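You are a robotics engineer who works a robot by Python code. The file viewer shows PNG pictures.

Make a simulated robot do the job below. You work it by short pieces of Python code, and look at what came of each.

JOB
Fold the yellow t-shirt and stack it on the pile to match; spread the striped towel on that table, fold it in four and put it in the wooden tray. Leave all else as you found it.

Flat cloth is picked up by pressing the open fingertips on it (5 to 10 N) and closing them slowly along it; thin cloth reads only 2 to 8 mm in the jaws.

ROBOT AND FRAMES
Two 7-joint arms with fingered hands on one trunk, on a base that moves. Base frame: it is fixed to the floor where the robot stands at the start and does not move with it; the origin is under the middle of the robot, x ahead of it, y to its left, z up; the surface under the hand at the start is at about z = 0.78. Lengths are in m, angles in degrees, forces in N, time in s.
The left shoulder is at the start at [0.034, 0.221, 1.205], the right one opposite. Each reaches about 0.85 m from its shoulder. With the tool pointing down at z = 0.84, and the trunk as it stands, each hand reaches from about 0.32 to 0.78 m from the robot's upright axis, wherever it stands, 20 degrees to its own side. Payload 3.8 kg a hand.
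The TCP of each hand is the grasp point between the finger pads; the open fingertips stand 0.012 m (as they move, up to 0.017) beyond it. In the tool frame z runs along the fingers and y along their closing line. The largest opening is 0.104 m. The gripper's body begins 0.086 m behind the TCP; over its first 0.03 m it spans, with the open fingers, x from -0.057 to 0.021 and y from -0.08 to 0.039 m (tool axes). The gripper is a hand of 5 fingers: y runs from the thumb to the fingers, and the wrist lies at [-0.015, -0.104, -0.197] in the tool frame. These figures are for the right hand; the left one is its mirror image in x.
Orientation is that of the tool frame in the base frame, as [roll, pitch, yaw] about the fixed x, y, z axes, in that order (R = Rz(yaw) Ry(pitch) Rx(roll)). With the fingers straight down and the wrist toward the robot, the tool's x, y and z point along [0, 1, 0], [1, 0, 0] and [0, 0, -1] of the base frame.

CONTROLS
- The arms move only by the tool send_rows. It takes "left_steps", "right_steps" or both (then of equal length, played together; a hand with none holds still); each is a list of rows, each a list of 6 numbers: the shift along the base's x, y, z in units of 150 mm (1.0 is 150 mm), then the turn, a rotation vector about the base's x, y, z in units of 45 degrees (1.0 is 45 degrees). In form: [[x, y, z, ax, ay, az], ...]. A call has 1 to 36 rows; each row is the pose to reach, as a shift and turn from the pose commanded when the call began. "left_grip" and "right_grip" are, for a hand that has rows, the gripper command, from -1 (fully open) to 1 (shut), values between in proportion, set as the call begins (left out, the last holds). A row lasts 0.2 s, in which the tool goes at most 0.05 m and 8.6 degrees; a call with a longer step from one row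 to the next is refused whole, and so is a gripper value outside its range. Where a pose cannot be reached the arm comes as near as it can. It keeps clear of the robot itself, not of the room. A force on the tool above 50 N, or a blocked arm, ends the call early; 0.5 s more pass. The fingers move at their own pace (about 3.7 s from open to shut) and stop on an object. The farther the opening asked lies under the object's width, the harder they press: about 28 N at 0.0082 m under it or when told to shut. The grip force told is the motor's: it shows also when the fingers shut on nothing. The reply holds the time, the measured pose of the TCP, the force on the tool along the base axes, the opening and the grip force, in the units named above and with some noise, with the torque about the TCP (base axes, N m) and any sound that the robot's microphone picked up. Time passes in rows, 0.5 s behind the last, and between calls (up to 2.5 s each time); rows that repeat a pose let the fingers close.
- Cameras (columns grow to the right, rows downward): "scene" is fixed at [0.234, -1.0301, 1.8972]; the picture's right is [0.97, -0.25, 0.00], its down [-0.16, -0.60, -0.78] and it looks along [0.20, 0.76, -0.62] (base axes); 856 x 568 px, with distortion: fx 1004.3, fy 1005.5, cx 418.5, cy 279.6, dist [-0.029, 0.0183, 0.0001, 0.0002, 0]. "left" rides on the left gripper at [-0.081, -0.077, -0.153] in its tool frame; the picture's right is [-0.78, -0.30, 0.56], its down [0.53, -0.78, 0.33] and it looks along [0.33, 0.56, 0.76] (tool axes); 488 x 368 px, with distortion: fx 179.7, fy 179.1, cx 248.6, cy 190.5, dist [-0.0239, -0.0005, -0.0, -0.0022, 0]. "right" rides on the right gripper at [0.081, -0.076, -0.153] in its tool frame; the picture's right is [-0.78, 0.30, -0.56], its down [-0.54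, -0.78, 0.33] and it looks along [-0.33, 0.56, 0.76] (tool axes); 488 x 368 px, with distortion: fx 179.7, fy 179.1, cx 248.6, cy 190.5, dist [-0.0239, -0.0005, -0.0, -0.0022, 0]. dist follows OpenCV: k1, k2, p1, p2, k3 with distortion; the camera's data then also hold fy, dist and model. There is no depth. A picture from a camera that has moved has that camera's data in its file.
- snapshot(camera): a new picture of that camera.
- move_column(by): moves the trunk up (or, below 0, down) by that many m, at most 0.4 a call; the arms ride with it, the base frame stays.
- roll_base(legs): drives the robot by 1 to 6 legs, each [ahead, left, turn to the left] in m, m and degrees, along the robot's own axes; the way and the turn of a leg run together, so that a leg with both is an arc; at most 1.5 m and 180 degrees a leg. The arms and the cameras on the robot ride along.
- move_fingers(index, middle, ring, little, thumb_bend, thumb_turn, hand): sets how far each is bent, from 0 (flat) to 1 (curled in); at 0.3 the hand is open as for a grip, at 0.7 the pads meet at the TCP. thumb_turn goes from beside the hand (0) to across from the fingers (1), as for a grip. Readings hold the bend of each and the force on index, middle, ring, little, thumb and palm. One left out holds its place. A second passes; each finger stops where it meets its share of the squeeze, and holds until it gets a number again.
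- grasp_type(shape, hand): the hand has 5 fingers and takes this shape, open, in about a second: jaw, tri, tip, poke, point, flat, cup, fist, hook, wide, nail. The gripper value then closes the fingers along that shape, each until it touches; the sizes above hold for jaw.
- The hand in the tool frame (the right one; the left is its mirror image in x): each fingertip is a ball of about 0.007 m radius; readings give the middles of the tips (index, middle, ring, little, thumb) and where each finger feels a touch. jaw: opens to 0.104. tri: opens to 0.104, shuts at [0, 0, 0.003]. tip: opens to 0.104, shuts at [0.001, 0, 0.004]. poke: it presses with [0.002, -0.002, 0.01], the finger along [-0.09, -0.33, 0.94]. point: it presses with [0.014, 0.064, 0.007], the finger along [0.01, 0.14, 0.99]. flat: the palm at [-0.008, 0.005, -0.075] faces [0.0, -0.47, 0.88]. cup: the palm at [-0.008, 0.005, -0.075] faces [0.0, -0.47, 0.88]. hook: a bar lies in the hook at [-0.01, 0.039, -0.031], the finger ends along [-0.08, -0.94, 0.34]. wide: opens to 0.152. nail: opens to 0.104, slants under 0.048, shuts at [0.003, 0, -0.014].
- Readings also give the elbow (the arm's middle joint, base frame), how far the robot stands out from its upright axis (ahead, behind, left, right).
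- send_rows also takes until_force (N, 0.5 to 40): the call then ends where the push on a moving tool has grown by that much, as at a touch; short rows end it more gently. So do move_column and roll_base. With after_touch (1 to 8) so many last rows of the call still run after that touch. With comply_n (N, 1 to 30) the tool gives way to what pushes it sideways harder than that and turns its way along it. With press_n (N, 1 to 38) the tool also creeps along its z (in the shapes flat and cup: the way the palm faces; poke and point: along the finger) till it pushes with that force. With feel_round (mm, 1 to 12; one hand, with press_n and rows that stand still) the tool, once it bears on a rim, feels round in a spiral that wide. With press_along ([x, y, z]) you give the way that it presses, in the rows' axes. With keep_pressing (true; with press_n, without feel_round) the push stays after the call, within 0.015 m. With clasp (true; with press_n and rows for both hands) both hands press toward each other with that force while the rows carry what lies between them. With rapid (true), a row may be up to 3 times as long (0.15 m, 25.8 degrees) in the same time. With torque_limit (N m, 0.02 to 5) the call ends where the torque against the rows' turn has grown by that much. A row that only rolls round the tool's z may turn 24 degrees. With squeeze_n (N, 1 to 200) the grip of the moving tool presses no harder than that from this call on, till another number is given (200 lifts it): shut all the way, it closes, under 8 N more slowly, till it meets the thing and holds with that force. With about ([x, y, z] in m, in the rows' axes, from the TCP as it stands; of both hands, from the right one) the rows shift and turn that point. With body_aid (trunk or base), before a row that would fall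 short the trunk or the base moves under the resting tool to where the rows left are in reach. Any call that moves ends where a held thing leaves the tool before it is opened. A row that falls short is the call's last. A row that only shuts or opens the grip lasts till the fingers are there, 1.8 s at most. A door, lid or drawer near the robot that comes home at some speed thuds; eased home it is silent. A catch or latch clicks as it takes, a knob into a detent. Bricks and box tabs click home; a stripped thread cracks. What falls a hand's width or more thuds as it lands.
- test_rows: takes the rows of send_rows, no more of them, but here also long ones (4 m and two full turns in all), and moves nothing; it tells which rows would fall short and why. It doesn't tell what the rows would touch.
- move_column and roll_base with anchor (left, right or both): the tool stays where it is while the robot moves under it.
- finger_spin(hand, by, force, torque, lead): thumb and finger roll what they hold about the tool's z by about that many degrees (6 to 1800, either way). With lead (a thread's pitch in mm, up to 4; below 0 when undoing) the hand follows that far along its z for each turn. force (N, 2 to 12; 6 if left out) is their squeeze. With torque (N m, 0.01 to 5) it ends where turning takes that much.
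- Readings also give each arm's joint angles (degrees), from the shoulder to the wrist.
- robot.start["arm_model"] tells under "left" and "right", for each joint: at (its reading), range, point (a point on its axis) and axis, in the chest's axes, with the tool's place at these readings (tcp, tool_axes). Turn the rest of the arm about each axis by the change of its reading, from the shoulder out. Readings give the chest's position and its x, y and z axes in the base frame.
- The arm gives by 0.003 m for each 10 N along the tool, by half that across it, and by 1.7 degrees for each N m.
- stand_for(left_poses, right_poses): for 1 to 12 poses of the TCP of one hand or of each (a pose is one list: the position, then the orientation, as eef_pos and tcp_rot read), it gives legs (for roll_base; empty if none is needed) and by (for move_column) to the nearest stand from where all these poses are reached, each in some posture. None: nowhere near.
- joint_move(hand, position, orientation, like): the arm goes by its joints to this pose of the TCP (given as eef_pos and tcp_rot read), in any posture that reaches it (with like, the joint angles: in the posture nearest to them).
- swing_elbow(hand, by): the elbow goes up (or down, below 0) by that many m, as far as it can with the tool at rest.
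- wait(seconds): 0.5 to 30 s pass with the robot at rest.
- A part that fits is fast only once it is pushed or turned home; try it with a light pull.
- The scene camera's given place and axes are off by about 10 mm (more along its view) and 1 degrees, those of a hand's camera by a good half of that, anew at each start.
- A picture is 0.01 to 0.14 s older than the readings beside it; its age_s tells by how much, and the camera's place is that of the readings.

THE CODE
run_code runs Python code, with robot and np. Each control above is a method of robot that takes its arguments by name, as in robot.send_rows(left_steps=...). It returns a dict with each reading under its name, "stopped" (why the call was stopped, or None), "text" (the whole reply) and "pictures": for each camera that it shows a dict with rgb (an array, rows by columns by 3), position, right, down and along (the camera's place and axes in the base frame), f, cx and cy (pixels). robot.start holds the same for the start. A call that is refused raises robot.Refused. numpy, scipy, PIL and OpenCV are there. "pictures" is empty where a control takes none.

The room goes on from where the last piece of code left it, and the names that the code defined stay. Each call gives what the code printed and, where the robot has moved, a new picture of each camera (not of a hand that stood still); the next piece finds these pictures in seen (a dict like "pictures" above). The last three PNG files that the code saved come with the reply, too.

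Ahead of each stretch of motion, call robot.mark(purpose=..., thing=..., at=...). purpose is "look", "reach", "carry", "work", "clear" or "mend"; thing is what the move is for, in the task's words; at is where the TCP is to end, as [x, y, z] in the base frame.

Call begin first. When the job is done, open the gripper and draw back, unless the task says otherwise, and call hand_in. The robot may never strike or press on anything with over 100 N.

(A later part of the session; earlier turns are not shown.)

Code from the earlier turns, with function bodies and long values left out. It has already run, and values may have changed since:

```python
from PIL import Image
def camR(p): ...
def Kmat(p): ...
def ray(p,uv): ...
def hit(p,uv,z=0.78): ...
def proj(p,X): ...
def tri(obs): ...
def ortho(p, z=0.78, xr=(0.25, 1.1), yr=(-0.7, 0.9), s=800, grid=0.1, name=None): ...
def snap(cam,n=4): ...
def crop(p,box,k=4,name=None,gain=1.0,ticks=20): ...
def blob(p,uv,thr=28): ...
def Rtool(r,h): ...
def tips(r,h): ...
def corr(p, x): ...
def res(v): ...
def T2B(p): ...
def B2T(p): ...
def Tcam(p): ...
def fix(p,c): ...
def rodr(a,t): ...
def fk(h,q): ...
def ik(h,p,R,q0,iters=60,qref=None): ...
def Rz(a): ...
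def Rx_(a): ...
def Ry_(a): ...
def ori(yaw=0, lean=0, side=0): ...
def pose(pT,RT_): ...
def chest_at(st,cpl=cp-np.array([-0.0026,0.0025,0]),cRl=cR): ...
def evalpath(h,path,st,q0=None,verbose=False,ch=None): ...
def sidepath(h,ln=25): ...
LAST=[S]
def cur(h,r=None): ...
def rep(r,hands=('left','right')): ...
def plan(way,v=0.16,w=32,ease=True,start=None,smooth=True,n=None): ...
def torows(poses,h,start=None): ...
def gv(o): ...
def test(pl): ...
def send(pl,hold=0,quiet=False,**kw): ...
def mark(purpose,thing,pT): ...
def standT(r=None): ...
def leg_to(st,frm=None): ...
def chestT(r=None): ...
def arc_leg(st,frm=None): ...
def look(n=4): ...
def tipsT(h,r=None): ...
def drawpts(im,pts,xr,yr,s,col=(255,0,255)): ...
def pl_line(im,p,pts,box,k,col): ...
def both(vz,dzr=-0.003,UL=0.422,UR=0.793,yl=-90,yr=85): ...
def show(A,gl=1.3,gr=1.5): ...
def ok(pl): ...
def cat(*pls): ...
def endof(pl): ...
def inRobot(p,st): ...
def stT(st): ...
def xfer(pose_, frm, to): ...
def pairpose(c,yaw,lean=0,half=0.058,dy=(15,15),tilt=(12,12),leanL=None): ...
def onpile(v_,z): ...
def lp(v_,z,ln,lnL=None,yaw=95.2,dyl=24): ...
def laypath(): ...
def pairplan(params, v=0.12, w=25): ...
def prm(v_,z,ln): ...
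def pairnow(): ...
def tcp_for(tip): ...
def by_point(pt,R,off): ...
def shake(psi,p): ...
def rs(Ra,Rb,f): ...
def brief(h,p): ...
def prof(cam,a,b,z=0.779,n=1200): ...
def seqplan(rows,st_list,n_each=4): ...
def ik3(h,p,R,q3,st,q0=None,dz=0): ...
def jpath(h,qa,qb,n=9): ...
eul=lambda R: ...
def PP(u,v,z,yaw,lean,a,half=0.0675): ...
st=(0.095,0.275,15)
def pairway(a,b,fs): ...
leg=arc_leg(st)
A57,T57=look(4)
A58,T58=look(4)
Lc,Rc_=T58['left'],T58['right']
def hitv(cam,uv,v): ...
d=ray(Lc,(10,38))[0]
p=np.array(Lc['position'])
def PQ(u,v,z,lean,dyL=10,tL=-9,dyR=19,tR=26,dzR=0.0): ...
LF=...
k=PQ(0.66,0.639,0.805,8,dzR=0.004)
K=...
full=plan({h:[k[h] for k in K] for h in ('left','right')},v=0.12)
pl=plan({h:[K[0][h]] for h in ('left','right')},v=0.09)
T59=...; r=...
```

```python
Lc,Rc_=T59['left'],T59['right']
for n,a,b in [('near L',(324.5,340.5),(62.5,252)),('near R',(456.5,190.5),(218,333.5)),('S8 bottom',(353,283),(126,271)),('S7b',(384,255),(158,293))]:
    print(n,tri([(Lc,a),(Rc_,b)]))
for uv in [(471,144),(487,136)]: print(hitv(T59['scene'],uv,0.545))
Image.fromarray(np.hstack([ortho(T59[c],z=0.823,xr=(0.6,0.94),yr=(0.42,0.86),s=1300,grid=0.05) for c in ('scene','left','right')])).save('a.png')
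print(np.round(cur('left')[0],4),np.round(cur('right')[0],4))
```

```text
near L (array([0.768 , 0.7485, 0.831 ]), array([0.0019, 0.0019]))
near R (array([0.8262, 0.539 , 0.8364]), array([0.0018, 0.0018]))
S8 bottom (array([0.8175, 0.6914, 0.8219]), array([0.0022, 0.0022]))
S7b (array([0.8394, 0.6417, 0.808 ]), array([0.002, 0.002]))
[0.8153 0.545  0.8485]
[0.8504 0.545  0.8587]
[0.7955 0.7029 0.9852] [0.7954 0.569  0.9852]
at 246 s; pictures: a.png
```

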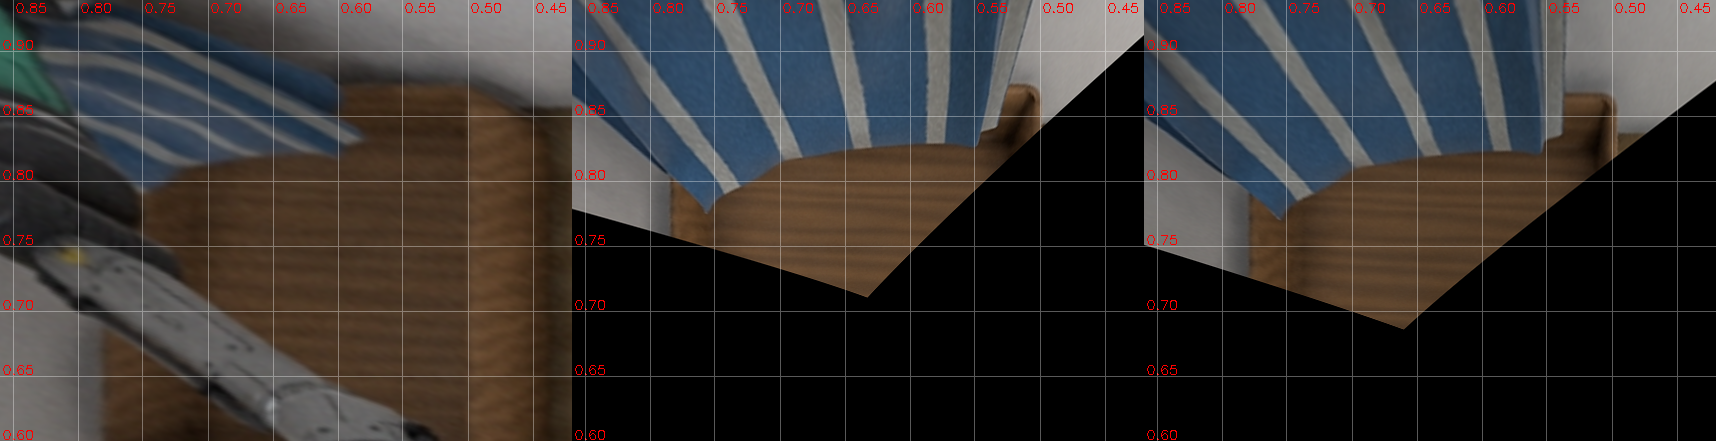

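```python
def PS(u,v,z,lean,du=0,dzR=0):
    o=PQ(u,v,z,lean,dzR=dzR)
    hl=np.sqrt(0.134**2-du**2)
    o['left']=(np.array([u+du,o['right'][0][1]+hl,z]),o['left'][1]);return o
K=[PS(0.797,0.640,0.948,42,0.028),PS(0.778,0.640,0.915,38,0.024),PS(0.728,0.640,0.868,26,0.012),PS(0.688,0.640,0.838,15,0.005,0.003)]
pl=plan({h:[k[h] for k in K] for h in ('left','right')},v=0.075,w=24)
print(len(pl['left']),brief('left',pl['left']),brief('right',pl['right']))
if ok(pl):
    mark('carry','striped towel',(0.652,0.5725,0.809))
    r=send(pl)
    A60,T60=look(4)
    show(A60)
    crop(A60['scene'],(180,0,540,230),4,'a.png',gain=1.5)
    print(np.round(tipsT('left'),3),np.round(tipsT('right'),3))
```

```text
17 maxerr 0.0002 minmargin 36.5 qend [ 43.  31. -31.  67.  43. -41. -17.] maxerr 0.0003 minmargin 14.7 qend [ 56.  -1. -69.  56.  -4. -35.  80.]
t 252.4 stopped: None
 left: pT [0.6929 0.7064 0.8377] zaxis [ 0.26  0.16 -0.95] yaxis [ 0.96 -0.17  0.23] F [-0.5 -2.2 -0.2] open 0.0 gf 28.1 ff [0.0, 0.0, 0.0, 0.0, 0.0, 0.1]
    q [39.8, 25.4, -21.2, 67.2, 38.2, -43.5, -21.9] elbowT [0.219 0.651 1.   ]
 right: pT [0.6879 0.572  0.8404] zaxis [ 0.24  0.44 -0.87] yaxis [0.88 0.29 0.39] F [0.3 2.3 0.1] open 0.0 gf 28.2 ff [0.1, 0.0, 0.1, 0.0, 0.0, 0.1]
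    q [63.9, 1.4, -84.4, 55.7, 0.4, -35.2, 94.5] elbowT [0.428 0.152 1.057]
left joints allow a turn about the tool's z of: [50.0, -110.0] |right joints allow a turn about the tool's z of: [50.0, -70.0]
[[0.698 0.699 0.833]
 [0.698 0.716 0.837]
 [0.692 0.732 0.844]
 [0.697 0.746 0.858]
 [0.684 0.706 0.832]] [[0.691 0.581 0.841]
 [0.698 0.566 0.837]
 [0.696 0.548 0.832]
 [0.704 0.531 0.839]
 [0.685 0.57  0.836]]
at 253 s; pictures: scene, right, left, c1.png, a.png
```

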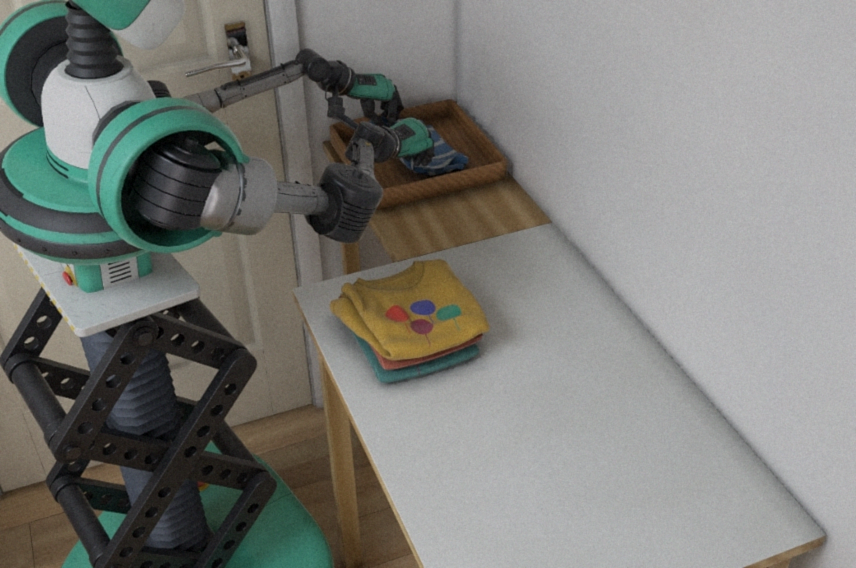

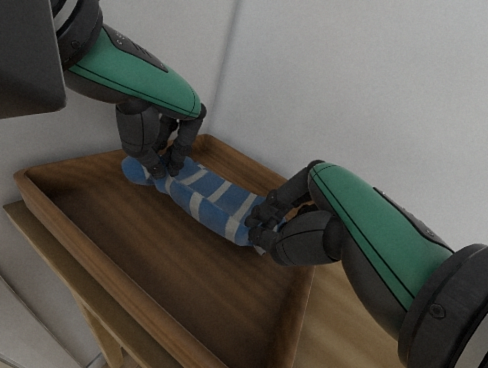

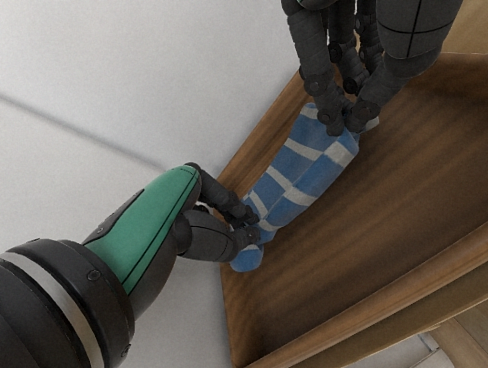

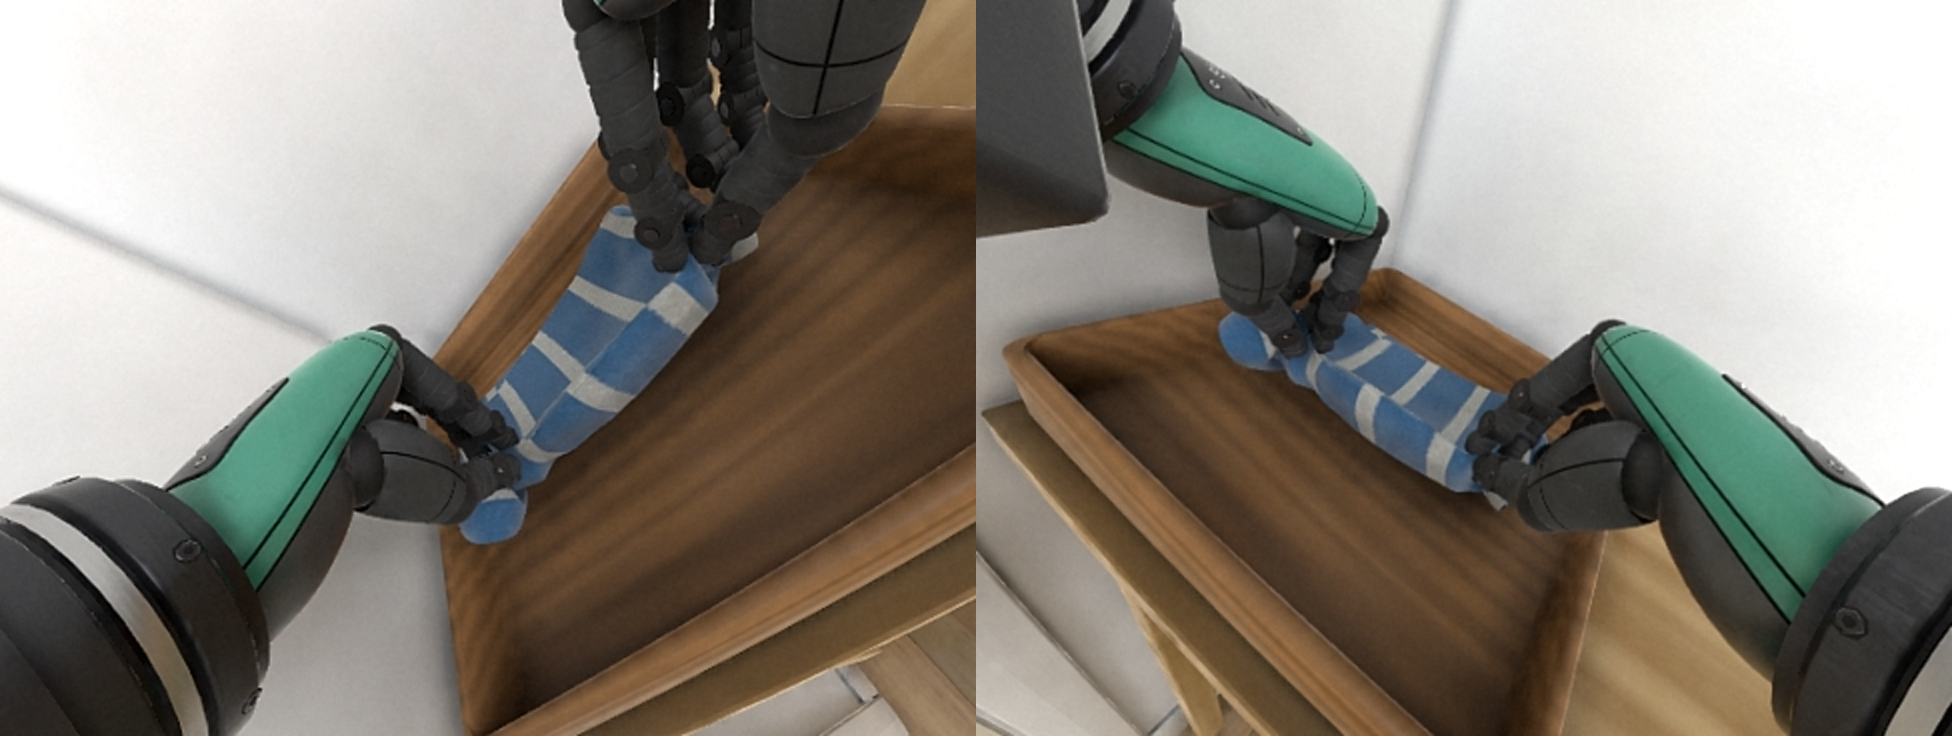

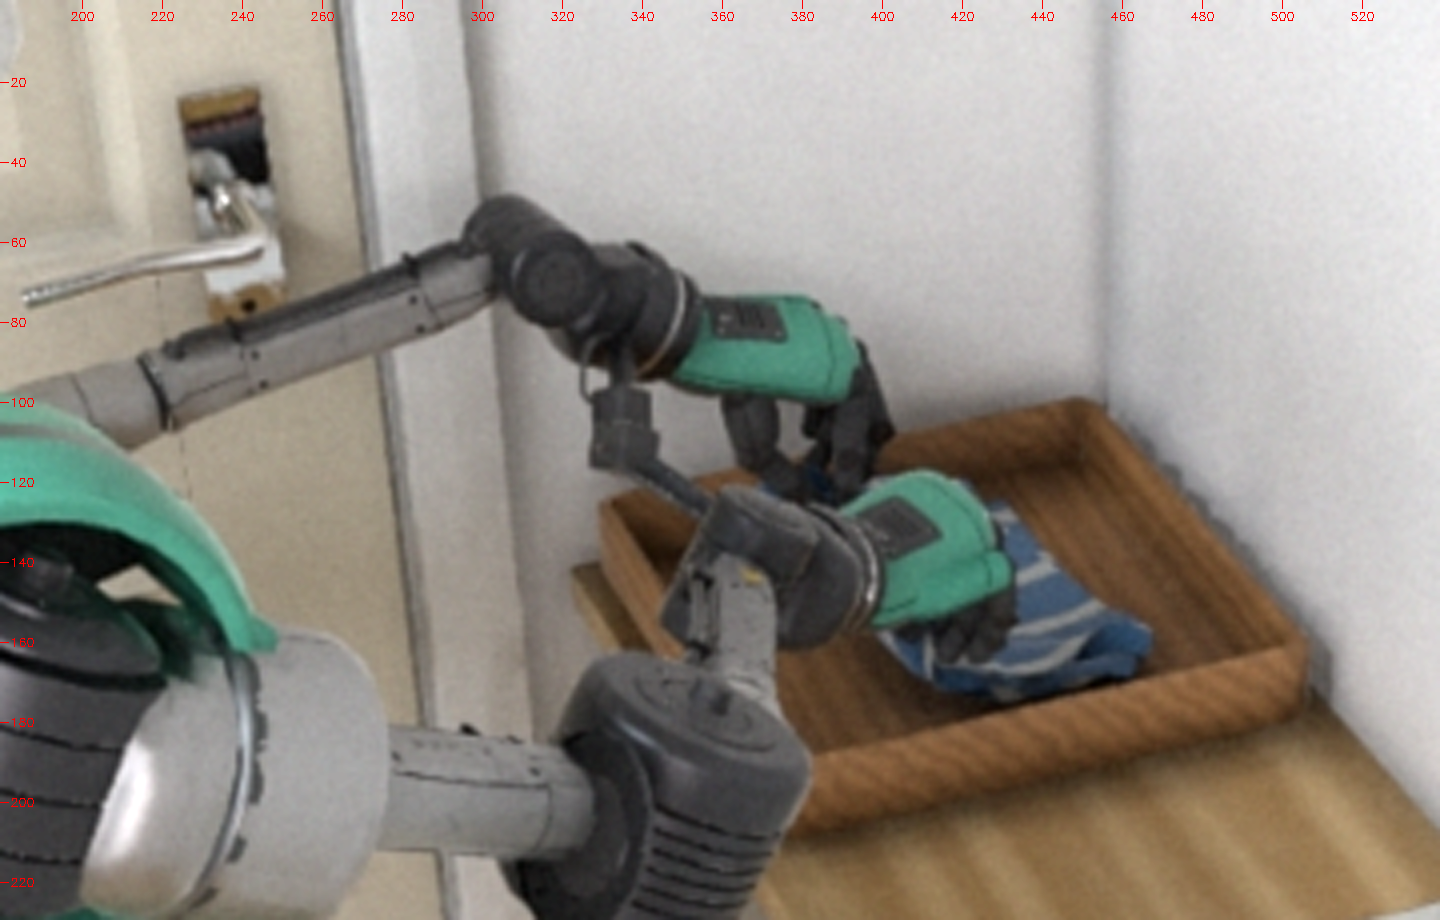

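```python
crop(A60['scene'],(390,110,490,190),11,'a.png',gain=1.8,ticks=10)
crop(A60['left'],(215,80,400,290),5,'b.png',gain=1.8,ticks=10)
crop(A60['right'],(105,125,300,275),6,'c.png',gain=1.8,ticks=10)
Lc,Rc_=T60['left'],T60['right']
print(tri([(Lc,(285,144)),(Rc_,(257,194))]),tri([(Lc,(268,170)),(Rc_,(227,183))]),tri([(Lc,(249,193)),(Rc_,(201,167))]))
print(hit(Lc,(230,368),0.823),hit(Lc,(488,222),0.823),hit(Rc_,(14,173),0.823),hit(Lc,(470,54),0.823))
```

```text
(array([0.8892, 0.6282, 0.7419]), array([0.0025, 0.0025])) (array([0.8117, 0.6734, 0.7815]), array([0.0005, 0.0005])) (array([0.762 , 0.7035, 0.8153]), array([0., 0.]))
[0.5983 0.7837 0.823 ] [0.5935 0.5825 0.823 ] [0.5865 0.7761 0.823 ] [0.6674 0.5028 0.823 ]
at 253 s; pictures: a.png, b.png, c.png
```

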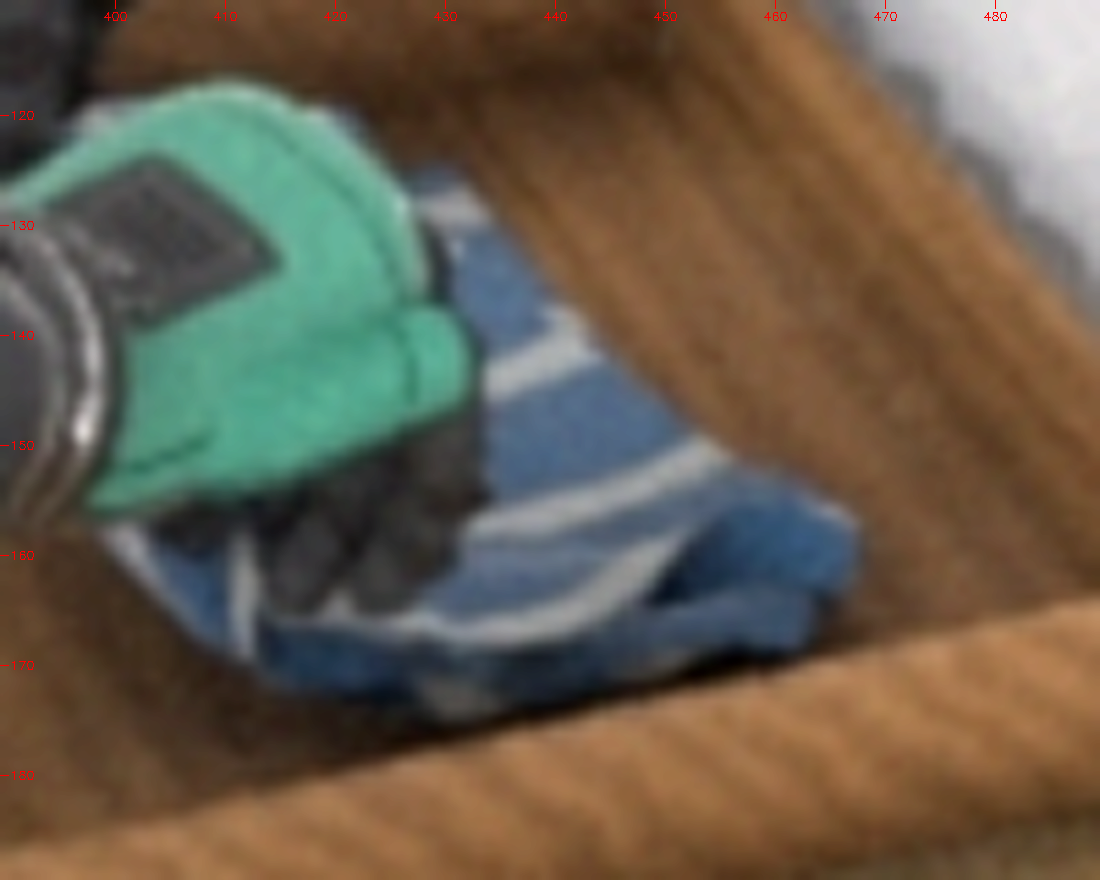

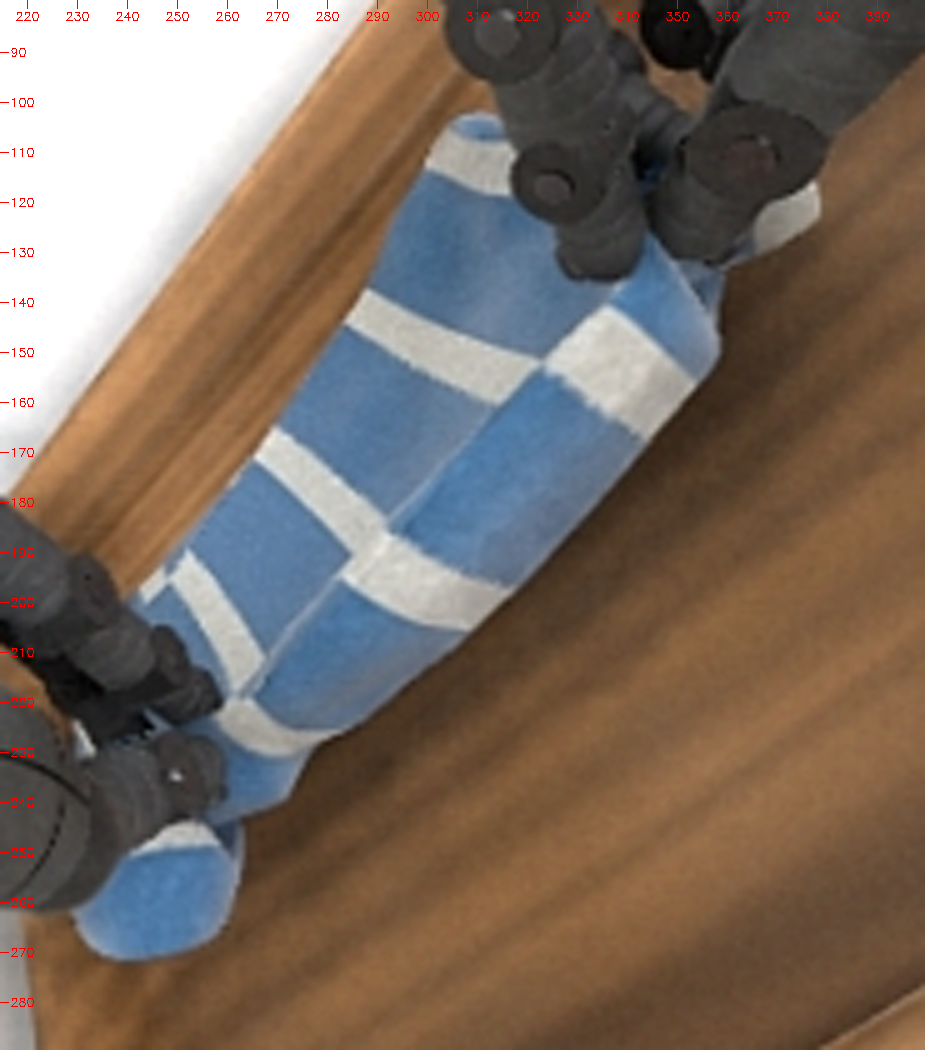

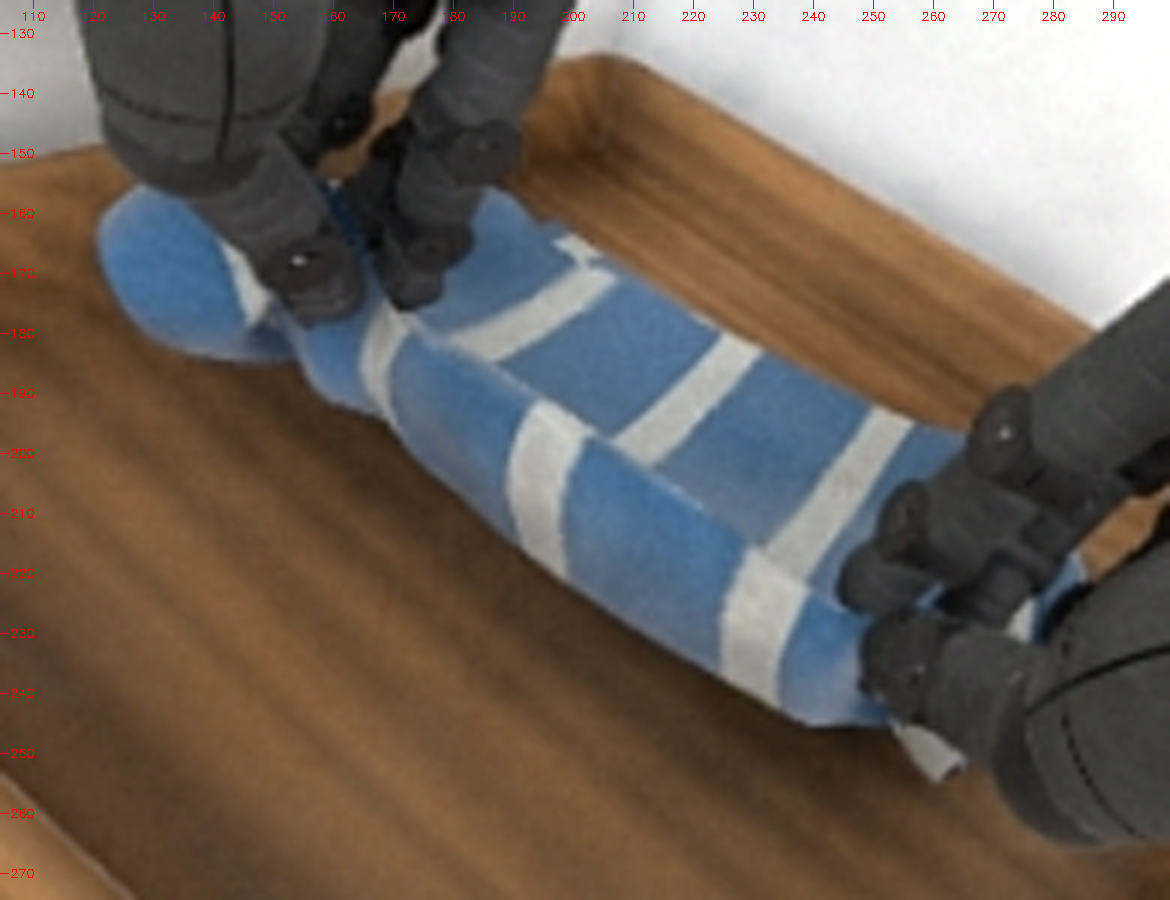

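```python
K=[PS(0.668,0.640,0.818,9,0.002,0.004),PS(0.651,0.640,0.804,4,0.0,0.005)]
pl=plan({h:[k[h] for k in K] for h in ('left','right')},v=0.04,w=20)
print(len(pl['left']),brief('left',pl['left']),brief('right',pl['right']))
if ok(pl):
    mark('carry','striped towel',(0.651,0.5725,0.809))
    r=send(pl,until_force=5)
    A61,T61=look(4)
    crop(A61['scene'],(350,100,490,200),9,'a.png',gain=1.8,ticks=10)
    crop(A61['left'],(180,40,440,310),4,'b.png',gain=1.8,ticks=20)
    crop(A61['right'],(80,100,340,310),5,'c.png',gain=1.8,ticks=20)
    print(np.round(tipsT('left'),3),np.round(tipsT('right'),3))
```

```text
9 maxerr 0.0000 minmargin 48.9 qend [ 41.  30. -28.  68.  41. -51. -17.] maxerr 0.0001 minmargin 22.9 qend [ 55.  -0. -71.  57.  10. -37.  77.]
t 255.3 stopped: None
 left: pT [0.6512 0.706  0.8065] zaxis [ 0.07  0.16 -0.99] yaxis [ 0.98 -0.17  0.04] F [ 0.5 -3.2  4. ] open 0.0 gf 27.4 ff [0.0, 0.1, 0.0, 0.1, 0.0, 0.0]
    q [39.1, 27.1, -23.0, 68.0, 38.0, -53.7, -20.0] elbowT [0.212 0.657 1.001]
 right: pT [0.6509 0.5715 0.8099] zaxis [ 0.07  0.44 -0.9 ] yaxis [0.93 0.29 0.21] F [0.5 2.3 1.3] open 0.0 gf 27.7 ff [0.0, 0.0, 0.0, 0.1, 0.0, 0.0]
    q [62.4, 1.7, -84.3, 57.1, 14.1, -36.0, 88.3] elbowT [0.425 0.15  1.05 ]
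left joints allow a turn about the tool's z of: [50.0, -110.0] |right joints allow a turn about the tool's z of: [50.0, -60.0]
[[0.655 0.699 0.801]
 [0.656 0.716 0.806]
 [0.652 0.732 0.812]
 [0.659 0.746 0.825]
 [0.641 0.705 0.803]] [[0.654 0.581 0.81 ]
 [0.661 0.565 0.805]
 [0.657 0.548 0.802]
 [0.667 0.531 0.805]
 [0.647 0.57  0.806]]
at 256 s; pictures: scene, right, left, a.png, b.png, c.png
```

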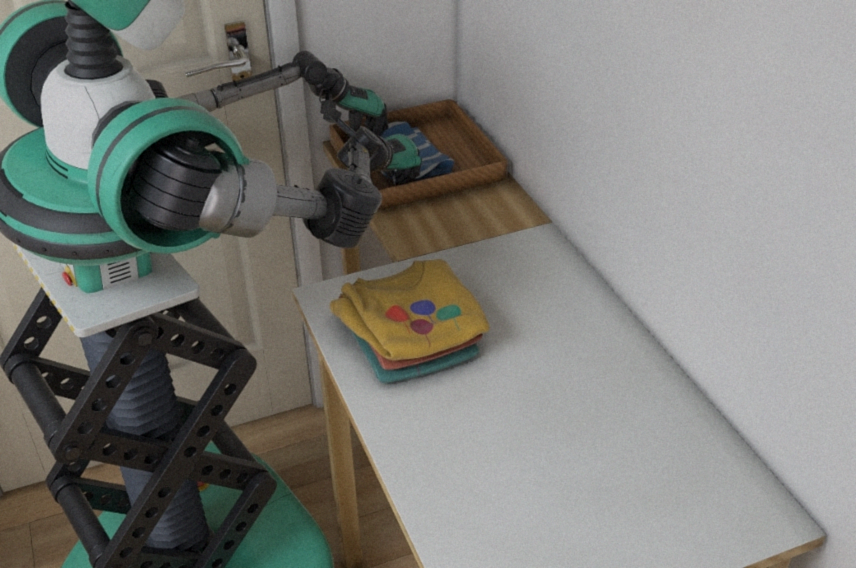

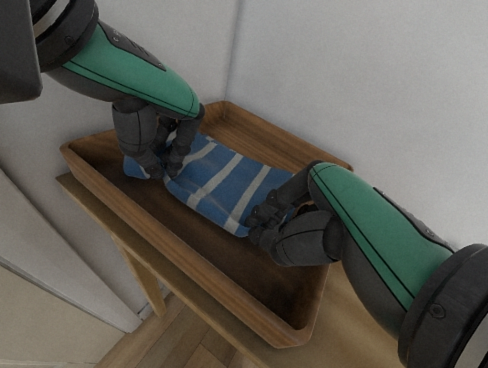

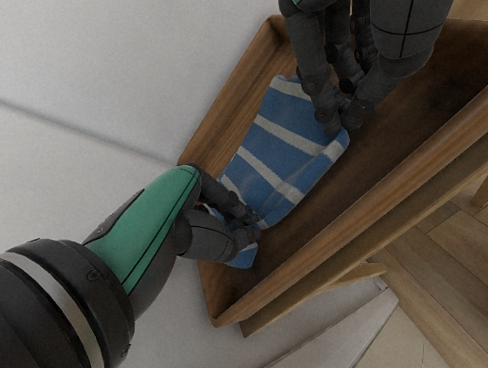

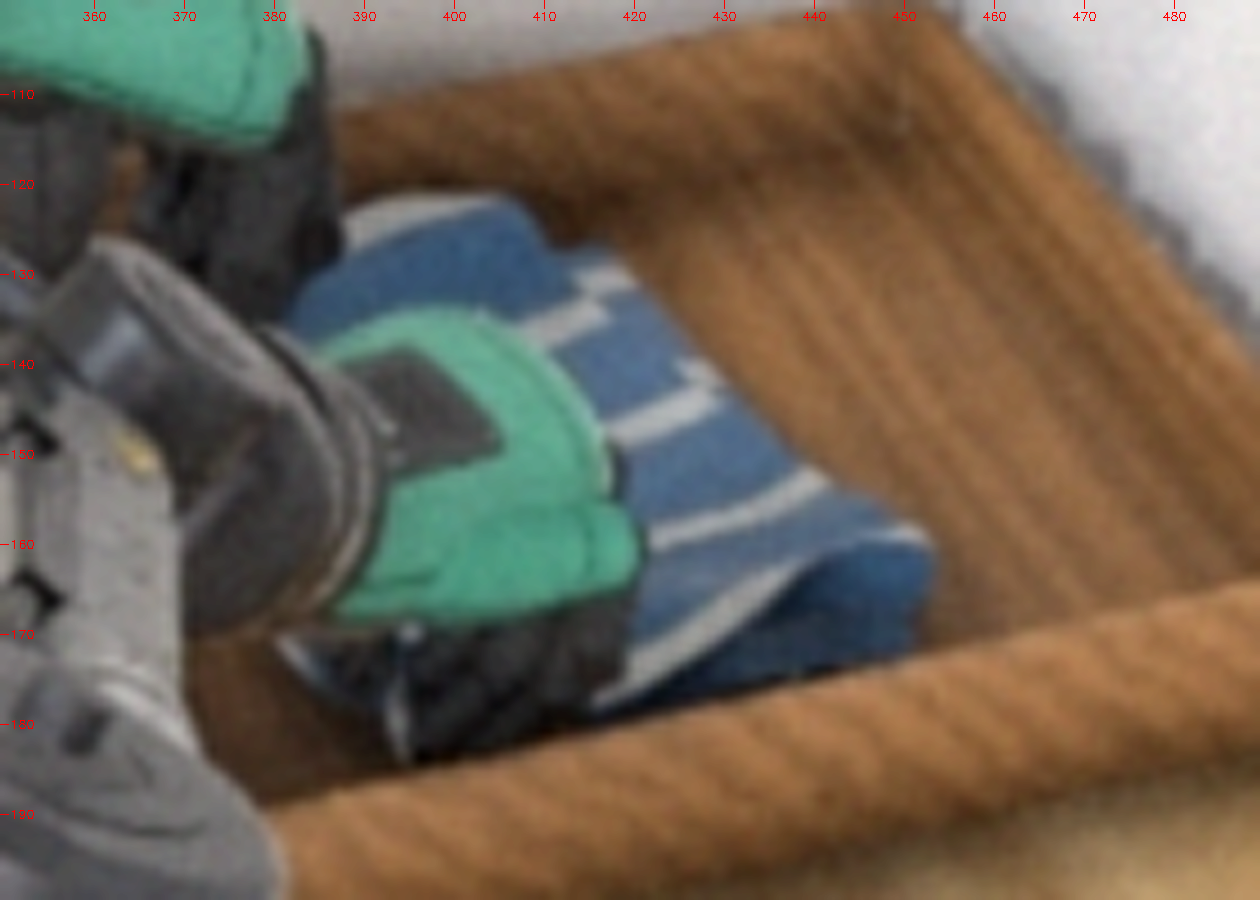

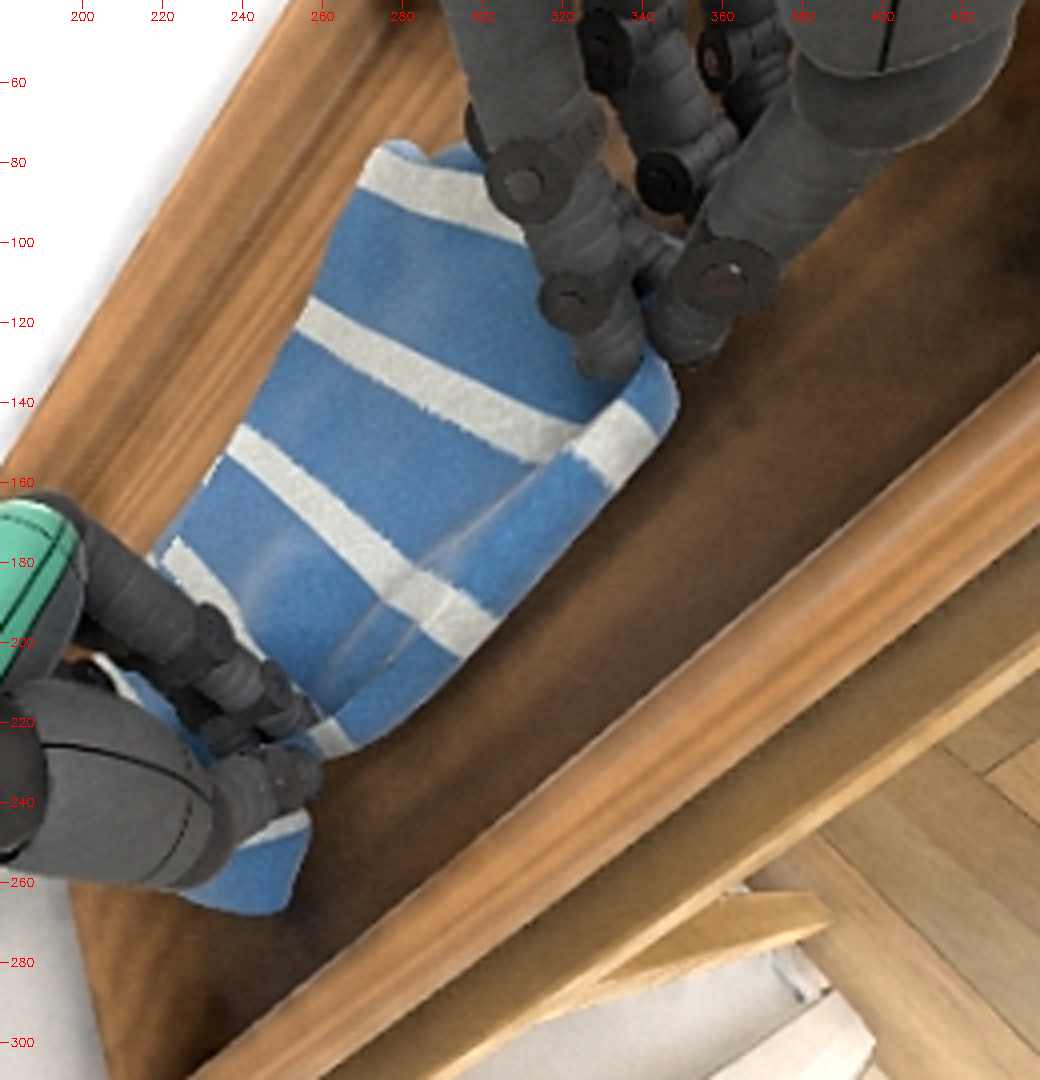

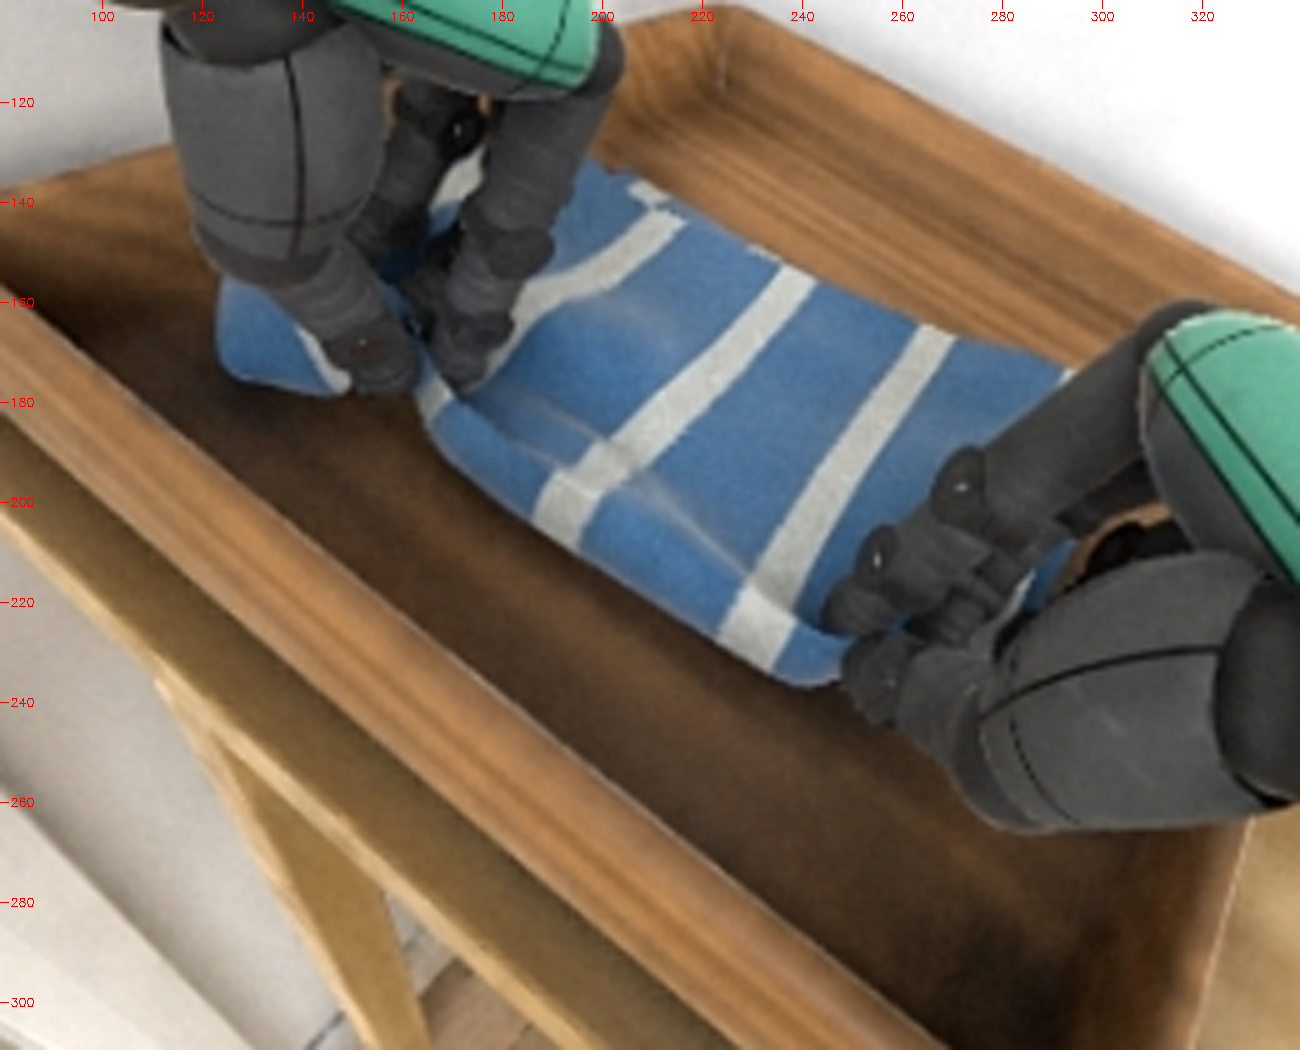

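```python
k0=PS(0.647,0.639,0.815,4,0,0.003)
rel=plan({h:[k0[h]] for h in k0},n=6)
K=[PS(0.647,0.637,0.855,6),PS(0.655,0.605,0.92,14)]
up=plan({h:[k[h] for k in K] for h in ('left','right')},v=0.1,w=20,start=endof(rel))
pl=cat(rel,up)
e=evalpath('left',pl['left'],standT(),q0=LAST[0]['left_joint angles'],ch=chestT());print(np.round(e[-1][3][3],3),np.round(e[-1][3][5],3))
if ok(pl):
    mark('clear','striped towel',(0.655,0.5375,0.92))
    r=send(pl,left_grip=gv(0.03),right_grip=gv(0.03))
    A62,T62=look(4)
    crop(A62['scene'],(330,85,520,215),7,'a.png',gain=1.8,ticks=10)
    show(A62)
    Image.fromarray(np.hstack([np.clip(ortho(T62[c],z=0.795,xr=(0.56,0.90),yr=(0.47,0.81),s=1800,grid=0.05)*1.5,0,255).astype(np.uint8) for c in ('scene','left','right')])).save('b.png')
```

```text
[0.188 0.697 1.024] [0.509 0.673 1.09 ]
t 260.3 stopped: None
 left: pT [0.6544 0.6728 0.9184] zaxis [ 0.24  0.16 -0.96] yaxis [ 0.96 -0.17  0.21] F [-0.6 -0.3 -0.4] open 0.0306 gf 0.0 ff [0.0, 0.1, 0.0, 0.1, 0.1, 0.1]
    q [35.9, 30.8, -19.2, 89.8, 34.6, -59.7, -9.8] elbowT [0.192 0.671 0.999]
 right: pT [0.6544 0.5387 0.9196] zaxis [ 0.21  0.44 -0.87] yaxis [0.89 0.29 0.36] F [-0.  -0.2  0.2] open 0.0316 gf 0.1 ff [0.1, 0.1, 0.1, 0.0, 0.0, 0.1]
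    q [67.7, 14.6, -81.6, 82.9, 10.6, -50.2, 88.1] elbowT [0.452 0.089 1.076]
left joints allow a turn about the tool's z of: [90.0, -150.0] |right joints allow a turn about the tool's z of: [100.0, -110.0]
at 260 s; pictures: scene, right, left, a.png, c1.png, b.png
```

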